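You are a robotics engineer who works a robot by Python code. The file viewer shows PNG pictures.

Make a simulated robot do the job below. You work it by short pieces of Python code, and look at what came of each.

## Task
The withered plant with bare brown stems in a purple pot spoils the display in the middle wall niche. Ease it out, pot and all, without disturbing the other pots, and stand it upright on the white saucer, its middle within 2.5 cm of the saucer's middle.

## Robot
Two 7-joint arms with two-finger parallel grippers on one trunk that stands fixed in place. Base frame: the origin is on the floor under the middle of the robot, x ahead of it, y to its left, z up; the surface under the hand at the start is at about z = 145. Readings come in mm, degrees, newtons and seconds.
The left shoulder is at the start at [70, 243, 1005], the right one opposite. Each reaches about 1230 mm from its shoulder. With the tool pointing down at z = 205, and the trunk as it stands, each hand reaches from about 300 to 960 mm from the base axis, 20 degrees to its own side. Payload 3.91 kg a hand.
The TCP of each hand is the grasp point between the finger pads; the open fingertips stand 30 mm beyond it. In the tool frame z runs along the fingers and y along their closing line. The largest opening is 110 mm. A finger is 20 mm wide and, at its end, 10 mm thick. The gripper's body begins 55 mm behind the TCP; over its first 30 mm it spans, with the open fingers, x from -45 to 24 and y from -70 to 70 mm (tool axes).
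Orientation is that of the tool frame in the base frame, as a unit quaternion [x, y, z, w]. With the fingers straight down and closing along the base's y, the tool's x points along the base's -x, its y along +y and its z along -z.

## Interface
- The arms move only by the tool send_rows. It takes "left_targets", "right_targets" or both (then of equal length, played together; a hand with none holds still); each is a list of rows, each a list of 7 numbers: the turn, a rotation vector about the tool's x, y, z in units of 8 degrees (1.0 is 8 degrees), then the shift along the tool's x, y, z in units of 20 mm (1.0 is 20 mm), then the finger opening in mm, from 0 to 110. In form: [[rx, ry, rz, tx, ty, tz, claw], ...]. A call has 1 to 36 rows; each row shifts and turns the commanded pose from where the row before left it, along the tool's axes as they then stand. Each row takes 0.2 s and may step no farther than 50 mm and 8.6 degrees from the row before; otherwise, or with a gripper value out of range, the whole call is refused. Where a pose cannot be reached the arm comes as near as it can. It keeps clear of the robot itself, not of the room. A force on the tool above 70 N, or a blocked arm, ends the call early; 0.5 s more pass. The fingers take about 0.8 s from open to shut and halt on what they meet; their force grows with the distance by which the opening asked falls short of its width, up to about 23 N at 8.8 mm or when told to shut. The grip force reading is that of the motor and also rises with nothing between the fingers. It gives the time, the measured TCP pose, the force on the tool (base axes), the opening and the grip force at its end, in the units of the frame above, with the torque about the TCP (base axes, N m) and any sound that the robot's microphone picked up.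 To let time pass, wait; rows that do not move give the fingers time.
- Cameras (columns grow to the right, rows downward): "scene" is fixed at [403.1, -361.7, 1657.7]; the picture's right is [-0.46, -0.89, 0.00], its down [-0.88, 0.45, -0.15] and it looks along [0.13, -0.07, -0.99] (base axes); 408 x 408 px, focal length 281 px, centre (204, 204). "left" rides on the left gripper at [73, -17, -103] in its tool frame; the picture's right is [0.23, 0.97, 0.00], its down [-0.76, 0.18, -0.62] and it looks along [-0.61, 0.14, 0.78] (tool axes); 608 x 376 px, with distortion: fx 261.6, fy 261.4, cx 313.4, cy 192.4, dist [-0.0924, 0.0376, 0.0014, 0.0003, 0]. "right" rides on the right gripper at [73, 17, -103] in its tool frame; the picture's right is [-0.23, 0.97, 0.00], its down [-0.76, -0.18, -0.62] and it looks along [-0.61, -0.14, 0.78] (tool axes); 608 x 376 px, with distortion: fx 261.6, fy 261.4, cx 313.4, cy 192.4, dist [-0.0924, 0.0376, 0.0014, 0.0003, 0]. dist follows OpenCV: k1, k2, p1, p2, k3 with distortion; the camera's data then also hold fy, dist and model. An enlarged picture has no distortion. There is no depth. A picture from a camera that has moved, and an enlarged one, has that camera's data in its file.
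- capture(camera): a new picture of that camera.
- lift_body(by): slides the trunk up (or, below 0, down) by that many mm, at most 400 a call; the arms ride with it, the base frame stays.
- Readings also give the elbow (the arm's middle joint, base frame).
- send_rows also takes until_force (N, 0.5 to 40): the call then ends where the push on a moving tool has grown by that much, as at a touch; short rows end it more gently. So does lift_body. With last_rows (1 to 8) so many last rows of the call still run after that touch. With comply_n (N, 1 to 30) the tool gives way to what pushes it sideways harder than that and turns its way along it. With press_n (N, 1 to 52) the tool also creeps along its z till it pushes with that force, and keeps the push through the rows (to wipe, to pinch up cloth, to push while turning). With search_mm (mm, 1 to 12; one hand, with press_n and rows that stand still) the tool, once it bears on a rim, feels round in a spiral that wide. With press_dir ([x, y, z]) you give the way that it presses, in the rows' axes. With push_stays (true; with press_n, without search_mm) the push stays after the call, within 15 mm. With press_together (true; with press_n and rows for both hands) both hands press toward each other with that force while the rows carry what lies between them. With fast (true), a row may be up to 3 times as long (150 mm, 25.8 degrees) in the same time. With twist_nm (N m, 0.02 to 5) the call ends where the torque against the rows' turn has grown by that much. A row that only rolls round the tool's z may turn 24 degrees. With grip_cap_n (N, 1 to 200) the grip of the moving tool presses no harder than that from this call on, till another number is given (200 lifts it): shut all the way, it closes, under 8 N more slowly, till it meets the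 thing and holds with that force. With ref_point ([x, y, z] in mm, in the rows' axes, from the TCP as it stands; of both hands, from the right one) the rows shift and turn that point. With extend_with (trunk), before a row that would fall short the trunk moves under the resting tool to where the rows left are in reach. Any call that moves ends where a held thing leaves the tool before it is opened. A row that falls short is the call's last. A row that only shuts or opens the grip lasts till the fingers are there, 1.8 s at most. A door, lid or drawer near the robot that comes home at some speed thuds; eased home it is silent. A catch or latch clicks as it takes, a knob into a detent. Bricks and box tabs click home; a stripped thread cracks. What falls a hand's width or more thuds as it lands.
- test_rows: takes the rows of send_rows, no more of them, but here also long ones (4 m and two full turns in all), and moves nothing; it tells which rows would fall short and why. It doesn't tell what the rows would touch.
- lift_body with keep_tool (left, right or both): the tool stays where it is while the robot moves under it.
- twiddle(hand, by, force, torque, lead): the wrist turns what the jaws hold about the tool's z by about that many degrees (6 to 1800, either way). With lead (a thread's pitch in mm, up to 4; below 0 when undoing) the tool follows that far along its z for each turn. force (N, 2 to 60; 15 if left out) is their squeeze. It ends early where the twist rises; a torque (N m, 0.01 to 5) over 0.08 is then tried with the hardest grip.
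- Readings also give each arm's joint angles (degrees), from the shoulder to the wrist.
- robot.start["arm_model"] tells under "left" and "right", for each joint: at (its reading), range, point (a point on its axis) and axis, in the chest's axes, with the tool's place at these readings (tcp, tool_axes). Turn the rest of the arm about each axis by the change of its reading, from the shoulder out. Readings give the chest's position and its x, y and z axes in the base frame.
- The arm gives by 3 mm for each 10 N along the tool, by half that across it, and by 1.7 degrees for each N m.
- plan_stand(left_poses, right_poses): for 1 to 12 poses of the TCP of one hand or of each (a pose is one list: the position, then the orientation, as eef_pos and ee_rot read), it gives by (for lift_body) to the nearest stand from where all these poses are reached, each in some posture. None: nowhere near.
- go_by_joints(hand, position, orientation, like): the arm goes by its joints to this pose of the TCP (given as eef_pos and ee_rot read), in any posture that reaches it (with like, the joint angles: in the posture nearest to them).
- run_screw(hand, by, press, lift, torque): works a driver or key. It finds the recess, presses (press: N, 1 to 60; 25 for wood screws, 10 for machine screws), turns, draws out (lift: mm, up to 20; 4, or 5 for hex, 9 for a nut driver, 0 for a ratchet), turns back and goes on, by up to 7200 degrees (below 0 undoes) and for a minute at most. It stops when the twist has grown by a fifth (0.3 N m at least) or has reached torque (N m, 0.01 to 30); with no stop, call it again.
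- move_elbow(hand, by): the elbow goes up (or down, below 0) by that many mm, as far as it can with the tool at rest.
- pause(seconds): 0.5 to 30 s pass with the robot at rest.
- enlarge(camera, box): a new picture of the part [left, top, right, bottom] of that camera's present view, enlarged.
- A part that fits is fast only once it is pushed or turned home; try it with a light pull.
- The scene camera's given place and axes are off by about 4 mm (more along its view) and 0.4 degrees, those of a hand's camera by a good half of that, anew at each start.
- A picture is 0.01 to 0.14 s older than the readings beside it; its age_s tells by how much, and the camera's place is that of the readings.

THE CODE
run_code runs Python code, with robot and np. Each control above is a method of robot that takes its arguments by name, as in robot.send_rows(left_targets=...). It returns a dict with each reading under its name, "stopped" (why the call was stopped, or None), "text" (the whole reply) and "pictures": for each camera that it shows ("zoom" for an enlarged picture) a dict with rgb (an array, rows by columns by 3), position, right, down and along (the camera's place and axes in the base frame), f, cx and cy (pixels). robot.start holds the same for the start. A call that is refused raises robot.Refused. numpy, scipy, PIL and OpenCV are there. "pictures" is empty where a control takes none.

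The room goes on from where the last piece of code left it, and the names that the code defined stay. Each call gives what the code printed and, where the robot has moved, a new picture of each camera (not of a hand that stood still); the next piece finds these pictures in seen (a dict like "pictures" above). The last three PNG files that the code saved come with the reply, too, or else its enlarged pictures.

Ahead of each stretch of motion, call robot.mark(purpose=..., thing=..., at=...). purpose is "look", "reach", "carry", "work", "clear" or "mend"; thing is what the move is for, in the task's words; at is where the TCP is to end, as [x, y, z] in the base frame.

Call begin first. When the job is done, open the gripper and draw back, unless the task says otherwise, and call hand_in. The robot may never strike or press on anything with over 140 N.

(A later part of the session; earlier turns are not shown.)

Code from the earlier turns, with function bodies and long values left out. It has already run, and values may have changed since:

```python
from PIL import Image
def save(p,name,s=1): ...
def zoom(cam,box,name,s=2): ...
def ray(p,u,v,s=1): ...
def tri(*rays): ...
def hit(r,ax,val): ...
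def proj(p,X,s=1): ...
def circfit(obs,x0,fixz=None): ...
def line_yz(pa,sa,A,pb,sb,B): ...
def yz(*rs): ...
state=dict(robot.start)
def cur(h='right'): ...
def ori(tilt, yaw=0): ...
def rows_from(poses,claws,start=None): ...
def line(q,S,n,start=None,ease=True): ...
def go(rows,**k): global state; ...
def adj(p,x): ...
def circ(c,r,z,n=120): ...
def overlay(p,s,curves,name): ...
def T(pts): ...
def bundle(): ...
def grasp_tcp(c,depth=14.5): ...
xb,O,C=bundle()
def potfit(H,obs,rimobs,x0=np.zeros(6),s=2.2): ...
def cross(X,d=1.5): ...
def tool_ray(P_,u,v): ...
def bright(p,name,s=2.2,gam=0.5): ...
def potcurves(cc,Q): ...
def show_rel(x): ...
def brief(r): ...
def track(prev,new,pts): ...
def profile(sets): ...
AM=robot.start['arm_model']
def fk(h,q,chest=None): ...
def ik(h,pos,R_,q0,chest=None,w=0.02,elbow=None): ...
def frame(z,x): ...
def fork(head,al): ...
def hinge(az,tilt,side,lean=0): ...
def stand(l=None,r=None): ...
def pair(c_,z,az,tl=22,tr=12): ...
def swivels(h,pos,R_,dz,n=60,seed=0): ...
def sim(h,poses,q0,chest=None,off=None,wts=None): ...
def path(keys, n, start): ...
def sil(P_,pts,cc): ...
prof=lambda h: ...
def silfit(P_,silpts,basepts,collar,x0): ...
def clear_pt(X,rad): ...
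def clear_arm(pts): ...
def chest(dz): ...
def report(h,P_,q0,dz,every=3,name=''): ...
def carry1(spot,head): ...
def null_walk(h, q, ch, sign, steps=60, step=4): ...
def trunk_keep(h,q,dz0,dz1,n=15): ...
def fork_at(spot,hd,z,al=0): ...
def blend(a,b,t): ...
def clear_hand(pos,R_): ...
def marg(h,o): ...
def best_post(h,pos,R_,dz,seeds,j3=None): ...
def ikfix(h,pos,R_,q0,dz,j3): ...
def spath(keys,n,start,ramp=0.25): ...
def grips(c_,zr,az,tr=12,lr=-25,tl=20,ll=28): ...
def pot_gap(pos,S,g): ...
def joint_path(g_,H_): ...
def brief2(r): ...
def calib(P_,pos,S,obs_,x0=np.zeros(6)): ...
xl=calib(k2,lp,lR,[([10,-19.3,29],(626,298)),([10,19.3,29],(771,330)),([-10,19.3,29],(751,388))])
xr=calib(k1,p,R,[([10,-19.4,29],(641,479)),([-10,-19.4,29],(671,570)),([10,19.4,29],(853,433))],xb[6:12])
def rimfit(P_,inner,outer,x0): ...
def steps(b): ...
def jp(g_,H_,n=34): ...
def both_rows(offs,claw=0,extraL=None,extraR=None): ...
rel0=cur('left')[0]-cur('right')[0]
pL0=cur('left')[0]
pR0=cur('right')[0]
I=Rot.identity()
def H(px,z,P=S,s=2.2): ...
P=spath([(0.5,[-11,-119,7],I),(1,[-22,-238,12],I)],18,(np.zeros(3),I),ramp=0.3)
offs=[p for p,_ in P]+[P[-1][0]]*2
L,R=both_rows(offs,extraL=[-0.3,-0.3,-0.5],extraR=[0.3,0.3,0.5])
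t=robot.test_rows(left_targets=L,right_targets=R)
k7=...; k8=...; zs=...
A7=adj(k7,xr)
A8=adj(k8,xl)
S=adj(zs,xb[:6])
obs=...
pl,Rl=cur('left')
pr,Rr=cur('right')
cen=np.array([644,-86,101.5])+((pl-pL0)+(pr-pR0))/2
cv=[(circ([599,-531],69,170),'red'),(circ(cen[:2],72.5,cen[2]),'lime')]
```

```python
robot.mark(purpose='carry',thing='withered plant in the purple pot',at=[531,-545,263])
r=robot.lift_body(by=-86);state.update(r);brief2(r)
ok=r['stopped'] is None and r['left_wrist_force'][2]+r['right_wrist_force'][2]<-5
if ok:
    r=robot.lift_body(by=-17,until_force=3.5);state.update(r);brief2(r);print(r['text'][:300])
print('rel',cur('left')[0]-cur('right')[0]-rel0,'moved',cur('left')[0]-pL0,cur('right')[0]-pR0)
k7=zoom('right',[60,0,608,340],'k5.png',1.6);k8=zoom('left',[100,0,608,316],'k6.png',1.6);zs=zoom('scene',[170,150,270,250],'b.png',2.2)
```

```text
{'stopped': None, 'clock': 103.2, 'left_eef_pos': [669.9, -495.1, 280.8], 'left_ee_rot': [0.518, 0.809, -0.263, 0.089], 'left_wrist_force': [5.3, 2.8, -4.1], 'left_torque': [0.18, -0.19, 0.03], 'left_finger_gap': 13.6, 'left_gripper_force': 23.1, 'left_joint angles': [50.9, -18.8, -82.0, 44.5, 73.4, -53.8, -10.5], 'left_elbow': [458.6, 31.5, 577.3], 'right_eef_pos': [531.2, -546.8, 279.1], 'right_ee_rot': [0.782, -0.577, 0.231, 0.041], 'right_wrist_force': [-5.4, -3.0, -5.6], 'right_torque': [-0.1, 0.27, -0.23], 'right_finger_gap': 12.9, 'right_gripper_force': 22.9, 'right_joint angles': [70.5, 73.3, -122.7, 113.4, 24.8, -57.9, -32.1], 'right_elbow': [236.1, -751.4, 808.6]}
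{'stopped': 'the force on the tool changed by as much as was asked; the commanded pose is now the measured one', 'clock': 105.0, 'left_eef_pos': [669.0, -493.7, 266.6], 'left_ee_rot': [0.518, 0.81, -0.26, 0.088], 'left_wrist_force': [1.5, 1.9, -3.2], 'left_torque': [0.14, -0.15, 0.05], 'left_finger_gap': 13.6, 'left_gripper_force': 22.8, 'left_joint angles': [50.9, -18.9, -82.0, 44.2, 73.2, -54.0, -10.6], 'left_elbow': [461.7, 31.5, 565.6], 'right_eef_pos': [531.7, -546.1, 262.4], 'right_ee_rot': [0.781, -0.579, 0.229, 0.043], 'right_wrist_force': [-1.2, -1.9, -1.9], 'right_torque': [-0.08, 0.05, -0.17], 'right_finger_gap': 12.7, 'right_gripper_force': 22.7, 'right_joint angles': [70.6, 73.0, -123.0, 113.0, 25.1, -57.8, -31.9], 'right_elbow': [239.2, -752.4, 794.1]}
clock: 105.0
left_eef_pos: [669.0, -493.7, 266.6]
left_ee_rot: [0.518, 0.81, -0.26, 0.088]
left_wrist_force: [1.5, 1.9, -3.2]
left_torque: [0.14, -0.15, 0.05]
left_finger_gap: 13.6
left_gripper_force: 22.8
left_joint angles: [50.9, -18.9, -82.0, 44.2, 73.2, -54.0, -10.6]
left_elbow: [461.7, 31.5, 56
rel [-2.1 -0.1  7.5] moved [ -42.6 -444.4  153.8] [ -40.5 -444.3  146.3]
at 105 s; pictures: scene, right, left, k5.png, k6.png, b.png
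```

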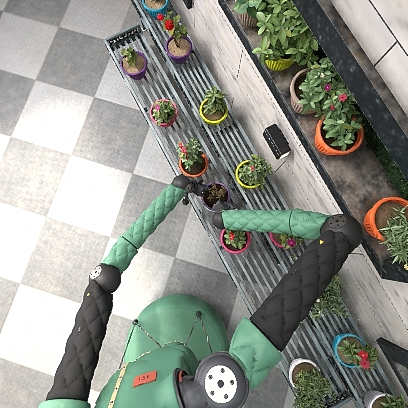

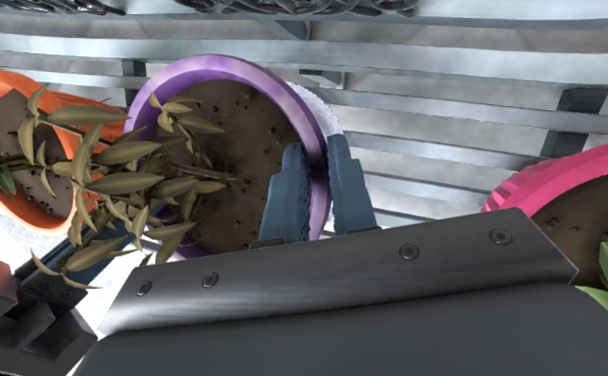

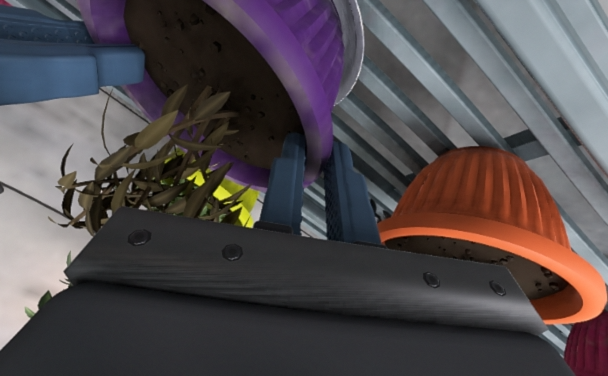

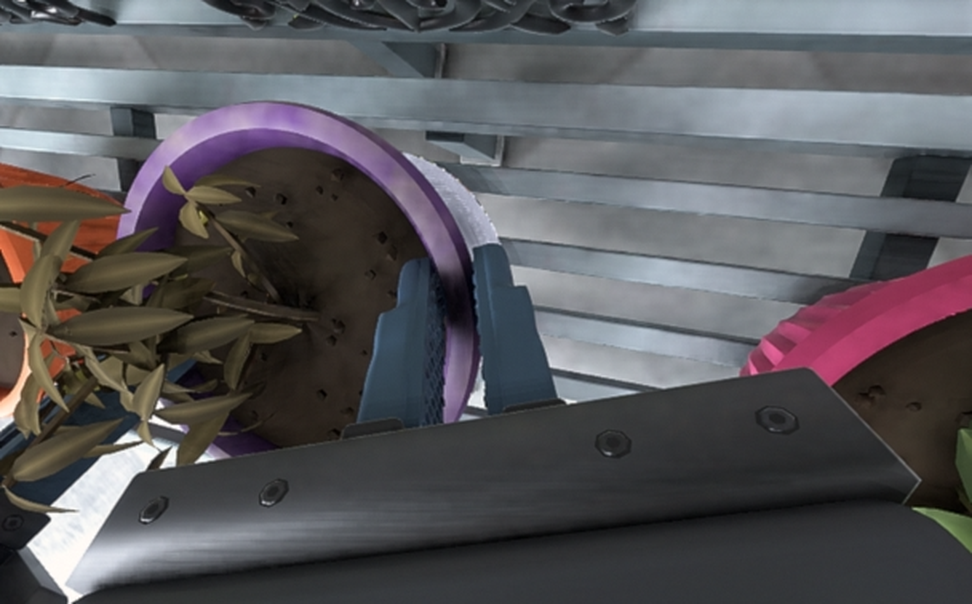

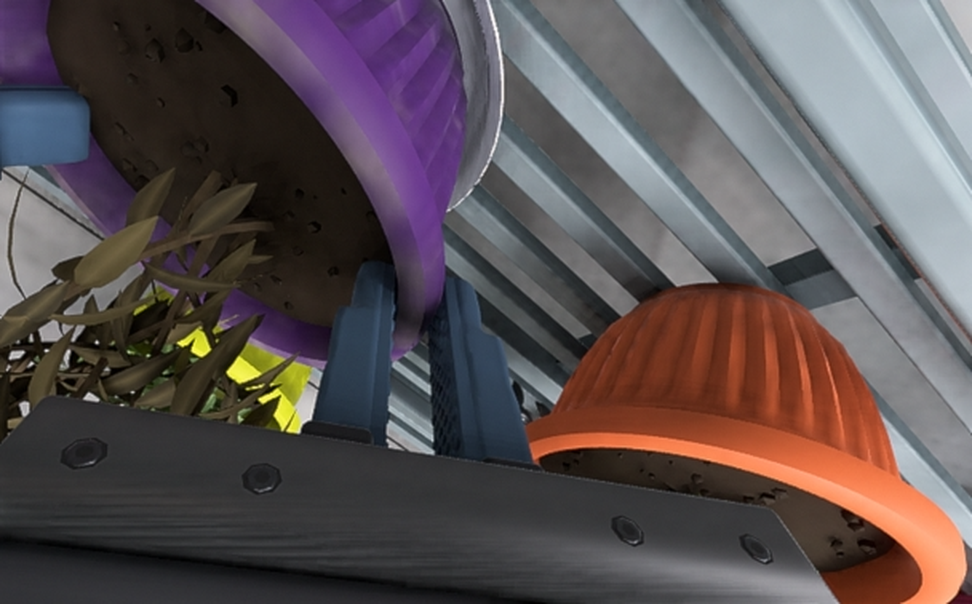

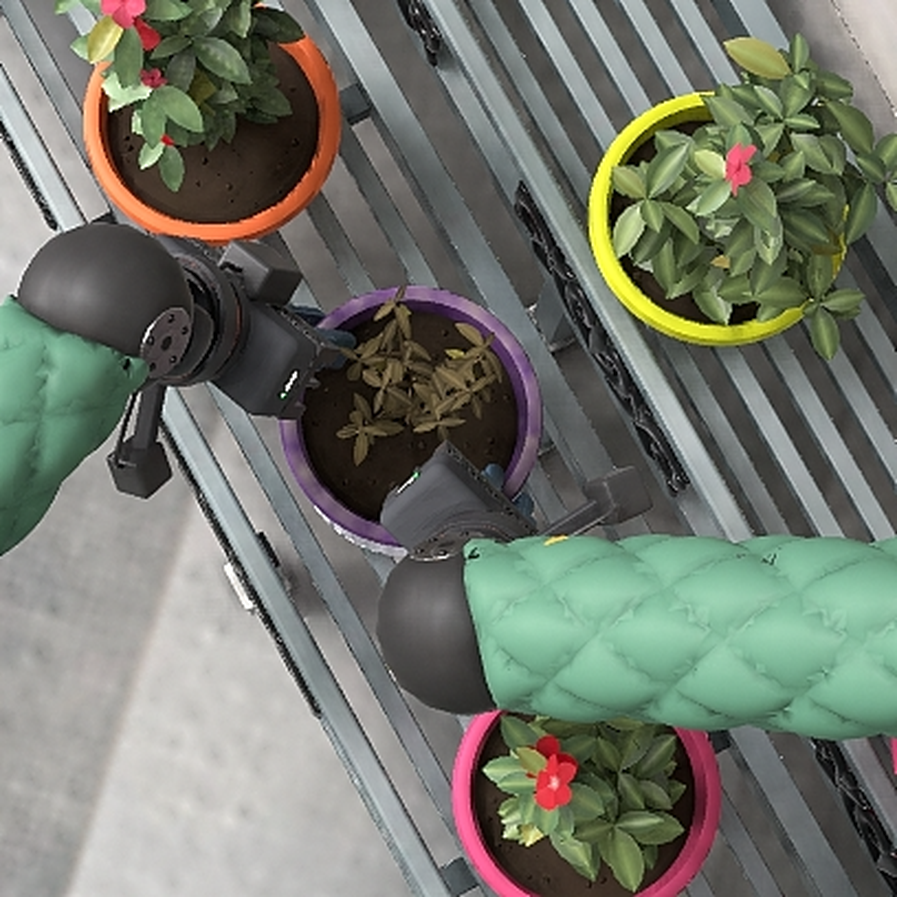

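```python
L,R=both_rows([[0,0,-0.4],[0,0,-0.8]],extraL=[0,0,-2])
L+=[[0,0,0,0,0,0,0]]*3;R+=[[0,0,0,0,0,0,0]]*3
r=robot.send_rows(left_targets=L,right_targets=R);state.update(r);brief2(r)
fz=r['left_mean force'][2]+r['right_mean force'][2];print('borne',fz)
if r['stopped'] is None and fz>-3:
    robot.mark(purpose='clear',thing='withered plant in the purple pot',at=[530,-360,430])
    rows=[[0,0,0,0,0,0,c] for c in (14,20,28,36,36)]
    r=robot.send_rows(left_targets=rows,right_targets=rows);state.update(r);brief2(r)
k7=zoom('right',[60,0,480,260],'k5.png',1.6);k8=zoom('left',[100,0,520,260],'k6.png',1.6);zs=zoom('scene',[170,150,270,250],'b.png',2.2)
```

```text
{'stopped': None, 'clock': 106.1, 'left_eef_pos': [669.4, -493.3, 263.6], 'left_ee_rot': [0.517, 0.81, -0.263, 0.088], 'left_wrist_force': [1.6, 1.2, 3.4], 'left_mean force': [2.53, 1.19, 2.24], 'left_torque': [0.01, -0.04, 0.03], 'left_finger_gap': 13.5, 'left_gripper_force': 22.8, 'left_joint angles': [50.7, -18.9, -81.8, 44.1, 73.3, -53.8, -10.9], 'left_elbow': [460.6, 35.3, 563.7], 'right_eef_pos': [531.9, -545.7, 262.6], 'right_ee_rot': [0.781, -0.579, 0.229, 0.045], 'right_wrist_force': [1.0, -1.4, 2.7], 'right_mean force': [1.06, -2.18, 2.49], 'right_torque': [-0.12, 0.17, -0.14], 'right_finger_gap': 12.7, 'right_gripper_force': 22.9, 'right_joint angles': [70.6, 72.9, -122.9, 112.9, 25.3, -57.9, -32.0], 'right_elbow': [242.1, -750.3, 796.2]}
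borne 4.73
{'stopped': None, 'clock': 109.2, 'left_eef_pos': [668.2, -493.1, 266.3], 'left_ee_rot': [0.519, 0.808, -0.265, 0.085], 'left_wrist_force': [0.3, -0.1, -0.2], 'left_mean force': [0.0, -0.05, -0.31], 'left_torque': [0.0, -0.01, -0.03], 'left_finger_gap': 35.2, 'left_gripper_force': 0.1, 'left_joint angles': [50.7, -18.7, -81.6, 44.5, 73.4, -54.4, -10.9], 'left_elbow': [462.7, 34.9, 564.0], 'right_eef_pos': [531.6, -545.2, 263.6], 'right_ee_rot': [0.78, -0.58, 0.232, 0.041], 'right_wrist_force': [-0.4, 0.0, 0.0], 'right_mean force': [0.25, -0.18, 0.58], 'right_torque': [0.02, -0.01, -0.01], 'right_finger_gap': 35.6, 'right_gripper_force': 0.1, 'right_joint angles': [70.3, 73.0, -122.9, 113.1, 24.4, -57.8, -31.3], 'right_elbow': [240.1, -747.6, 792.8]}
at 109 s; pictures: scene, right, left, k5.png, k6.png, b.png
```

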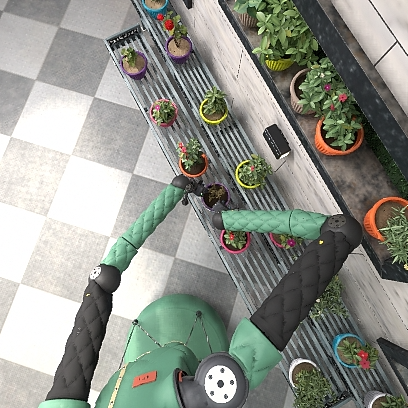

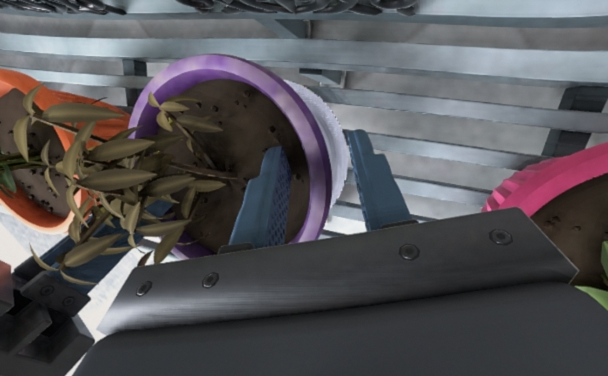

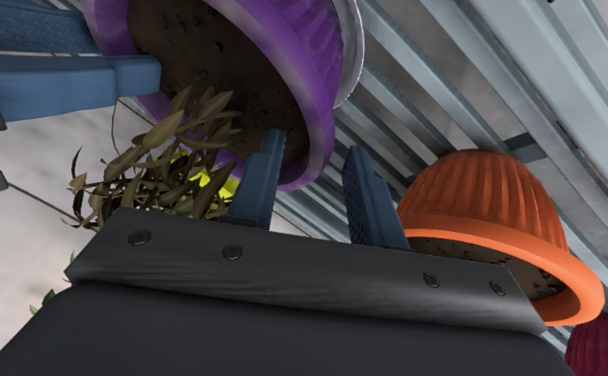

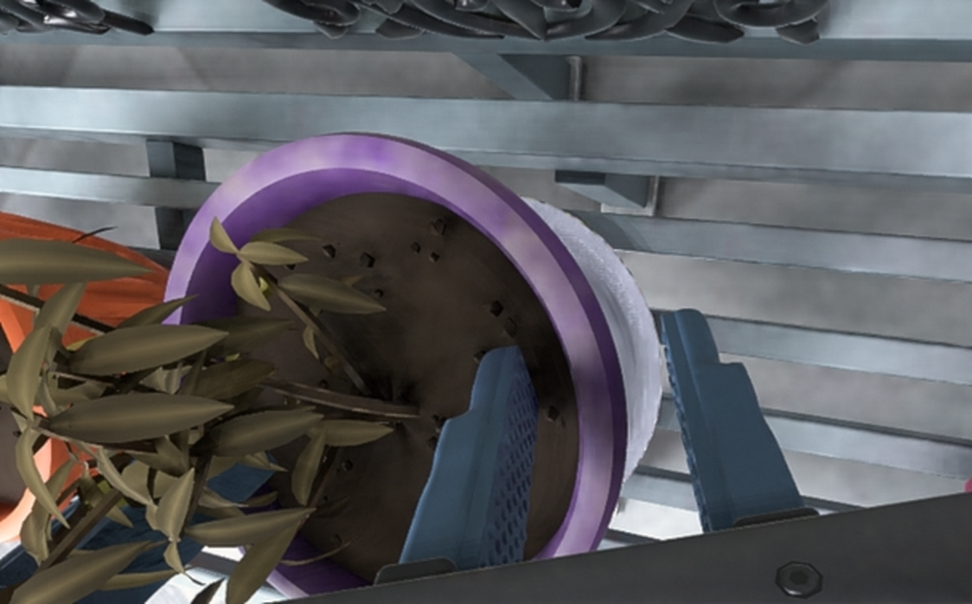

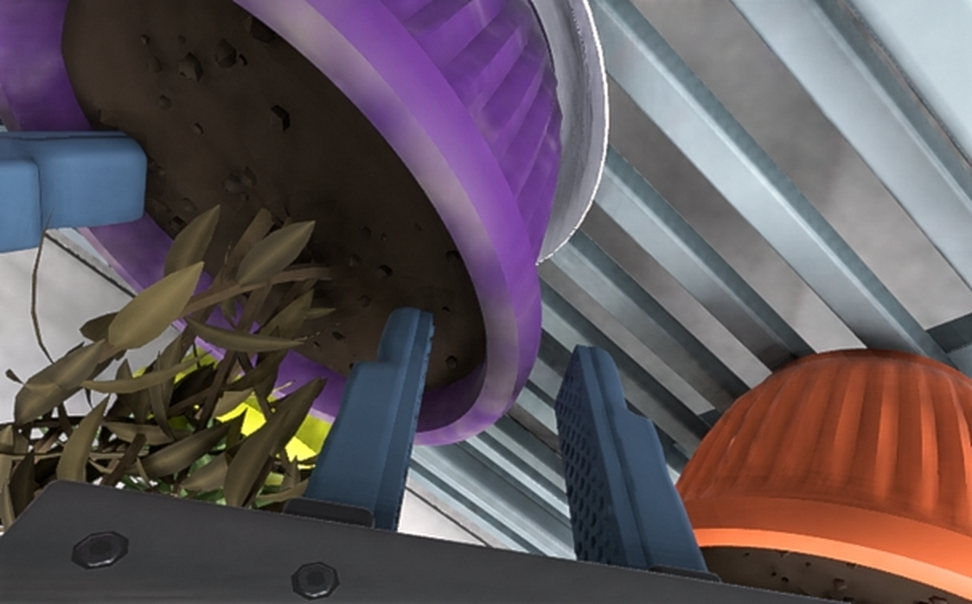

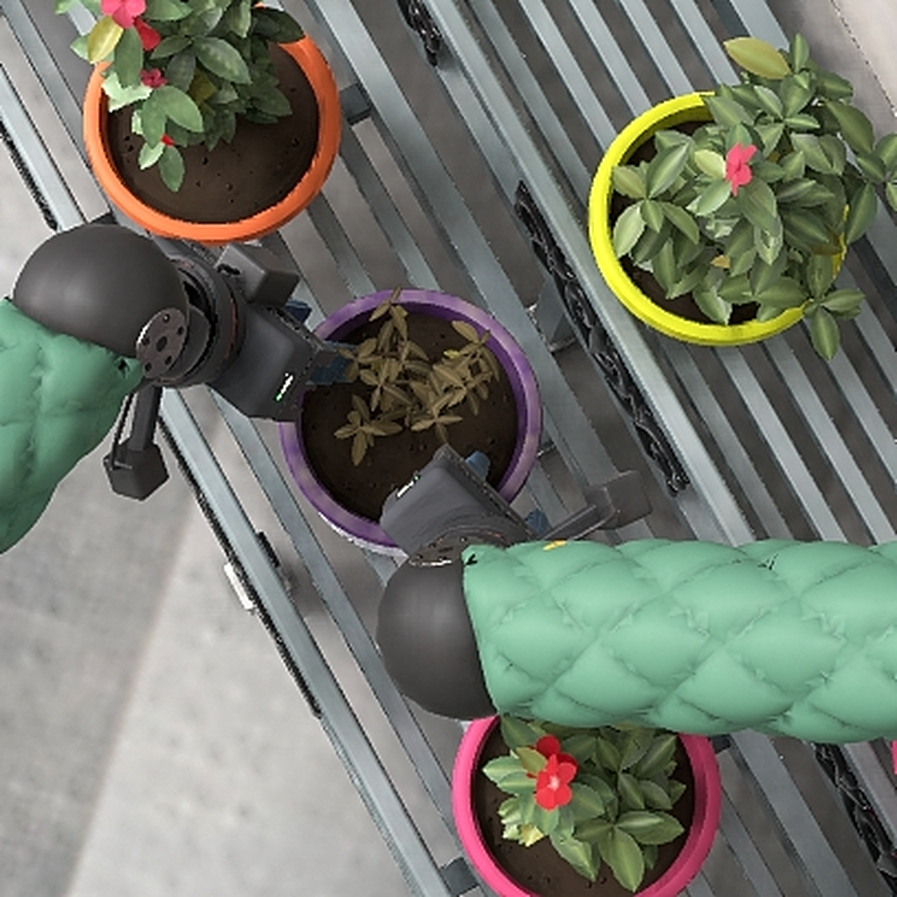

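```python
pl,Rl=cur('left');pr,Rr=cur('right')
n=14
PL=spath([(0.15,pl+[4,16,30],Rl),(0.5,pl+[4,80,105],Rl),(1,pl+[10,260,175],Rl)],n,(pl,Rl),ramp=0.3)
PR=spath([(0.15,pr+[-2,4,33],Rr),(0.5,pr+[0,25,135],Rr),(1,pr+[0,200,195],Rr)],n,(pr,Rr),ramp=0.3)
dz=float(state['chest position'][2])-1005;print(dz)
report('left',PL,state['left_joint angles'],dz,4);report('right',PR,state['right_joint angles'],dz,4)
L=rows_from(PL,[36]*n,start=(pl,Rl));R=rows_from(PR,[36]*n,start=(pr,Rr))
print(max(np.linalg.norm(x[3:6])*20 for x in L+R))
t=robot.test_rows(left_targets=L,right_targets=R);print(t['text'][:300])
if 'every row is in reach' in t['text']:
    robot.mark(purpose='clear',thing='withered plant in the purple pot',at=[float(x) for x in PR[-1][0]])
    r=robot.send_rows(left_targets=L,right_targets=R);state.update(r);brief2(r)
    zs=zoom('scene',[170,150,270,250],'b.png',2.2)
```

```text
-129.10000000000002
 left dz -129.10000000000002 worst (27, 1) err 0.1
    [ 672. -466.  313.] [ 53. -15. -81.  52.  73. -57.  -7.] [480.  72. 569.] (43, 1)
    [ 672. -389.  387.] [ 56.  -4. -80.  71.  73. -62.   1.] [514. 173. 578.] (117, 1)
    [ 677. -263.  435.] [ 57.  10. -78.  87.  75. -66.   4.] [522. 302. 589.] (241, 1)
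    [ 678. -233.  441.] [ 57.  13. -77.  90.  76. -67.   3.] [520. 330. 591.] (270, 1)
 right dz -129.10000000000002 worst (-25, 0) err 0.1
    [ 530. -538.  318.] [  74.   76. -122.  117.   28.  -61.  -36.] [ 217. -760.  812.] (15, 0)
    [ 532. -506.  414.] [  81.   80. -119.  126.   35.  -69.  -41.] [ 190. -769.  837.] (18, 8)
    [ 532. -378.  456.] [  81.   69. -116.  133.   38.  -82.  -30.] [ 288. -735.  825.] (52, 8)
    [ 532. -345.  459.] [  81.   65. -116.  134.   39.  -85.  -27.] [ 320. -719.  819.] (68, 8)
38.33387216312928
every row is in reach
{'stopped': None, 'clock': 113.0, 'left_eef_pos': [675.8, -233.0, 437.7], 'left_ee_rot': [0.518, 0.809, -0.263, 0.087], 'left_wrist_force': [0.2, -0.1, 0.4], 'left_torque': [0.02, 0.04, 0.01], 'left_finger_gap': 35.2, 'left_gripper_force': 0.1, 'left_joint angles': [56.8, 13.7, -77.4, 91.6, 74.9, -66.5, 4.6], 'left_elbow': [521.9, 339.7, 589.7], 'right_eef_pos': [530.5, -348.9, 457.6], 'right_ee_rot': [0.78, -0.58, 0.232, 0.041], 'right_wrist_force': [0.2, 0.3, 0.4], 'right_torque': [0.01, -0.01, 0.01], 'right_finger_gap': 35.6, 'right_gripper_force': 0.0, 'right_joint angles': [80.5, 66.0, -115.0, 135.2, 38.6, -85.7, -26.5], 'right_elbow': [315.8, -725.4, 819.4]}
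at 113 s; pictures: scene, right, left, b.png
```

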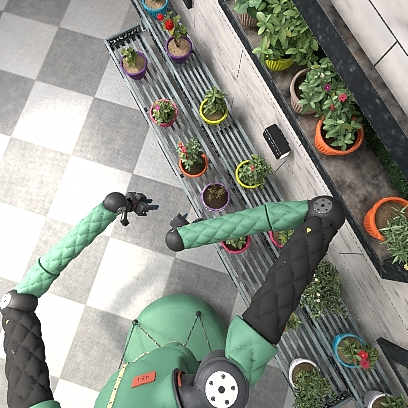

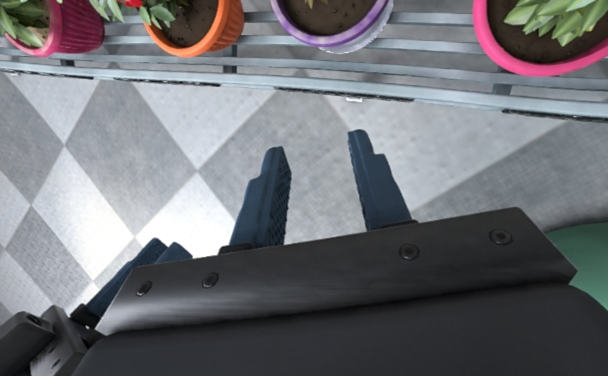

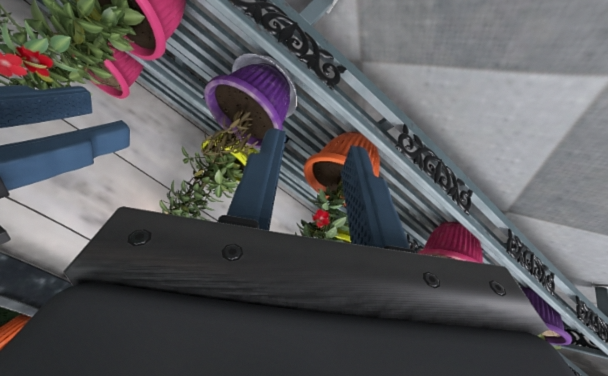

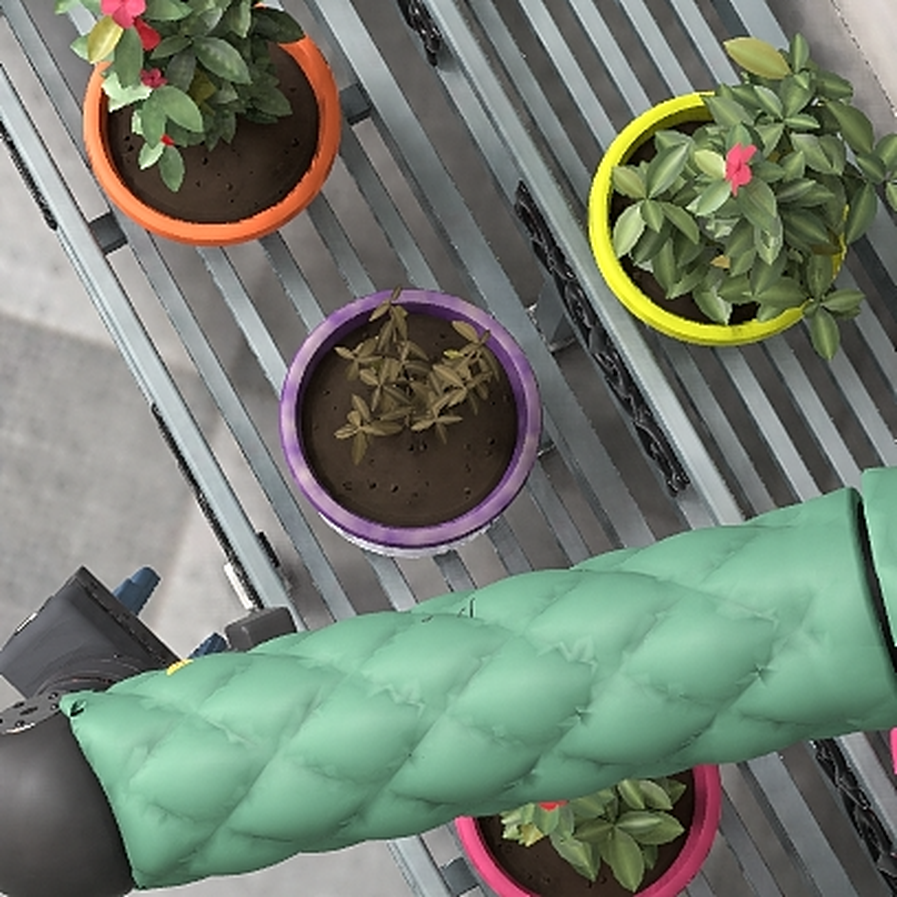

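```python
zl=zoom('left',[170,35,330,165],'a.png',1.8)
S=adj(zs,xb[:6])
print('pot (scene)',circfit([(S,2.2,[(280,420),(292,470),(330,522),(405,548),(470,535),(522,488),(542,420),(525,355),(480,308),(420,290),(350,303),(298,355)])],[600,-530,250,72],fixz=250))
s0=robot.start['pictures']['scene']['rgb'];s1=robot.capture(camera='scene')['pictures']['scene']['rgb']
Image.fromarray(np.hstack([s0,s1])).resize((1632,816),Image.LANCZOS).save('b.png')
A=adj(zl,xl)
overlay(A,1.8,[(circ([599,-531],69,170),'red'),(circ([601,-530],72.5,250),'lime')],'c.png')
```

```text
pot (scene) (array([ 601.8, -527.8,  250. ,   74.4]), np.float64(0.92))
at 113 s; pictures: a.png, b.png, c.png
```

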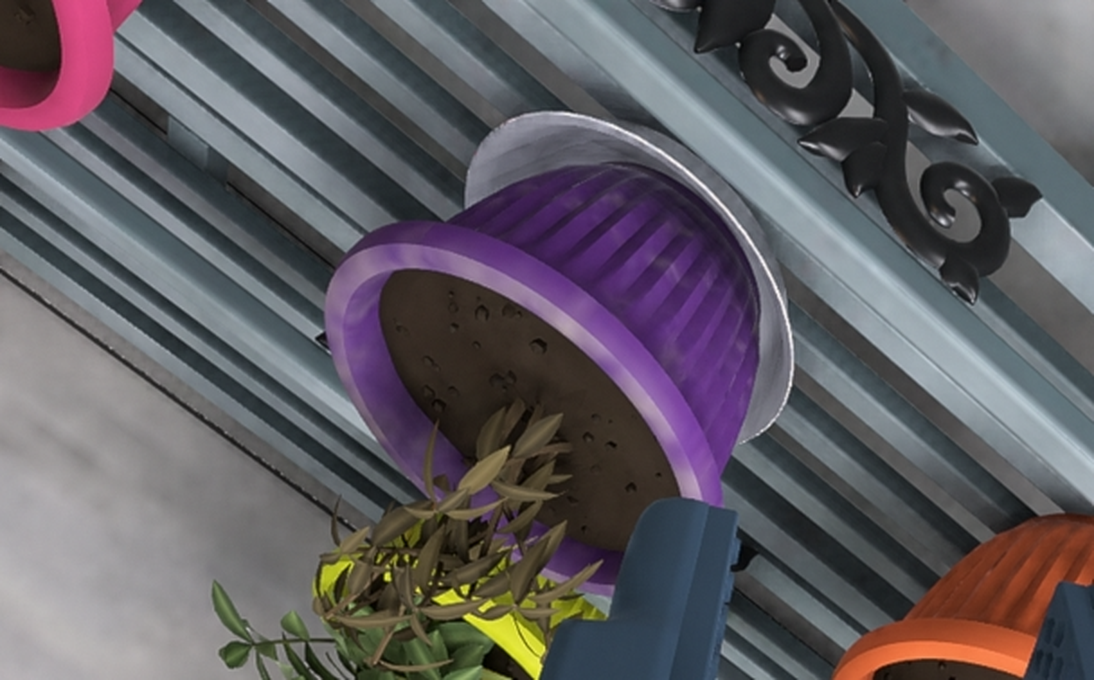

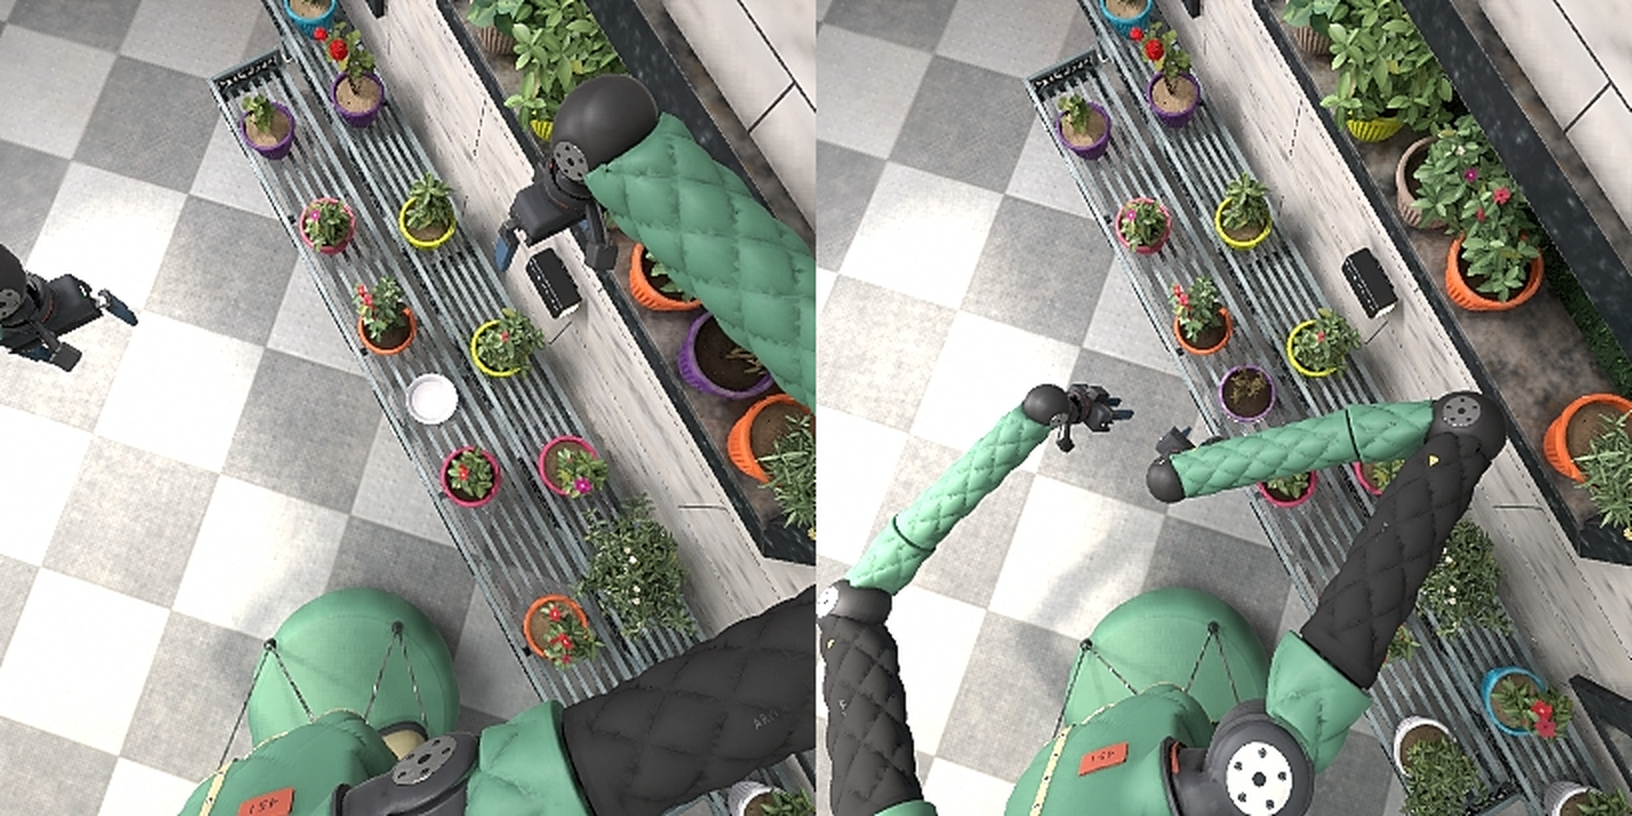

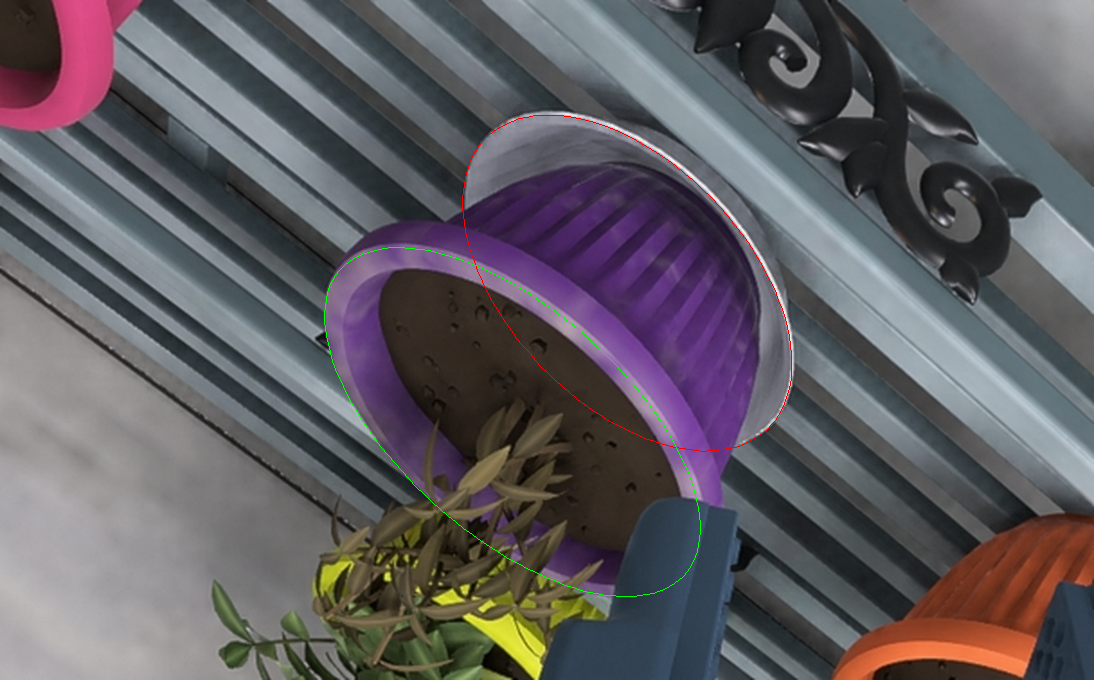

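Request:
hand_in()

```text
Handed in.
```

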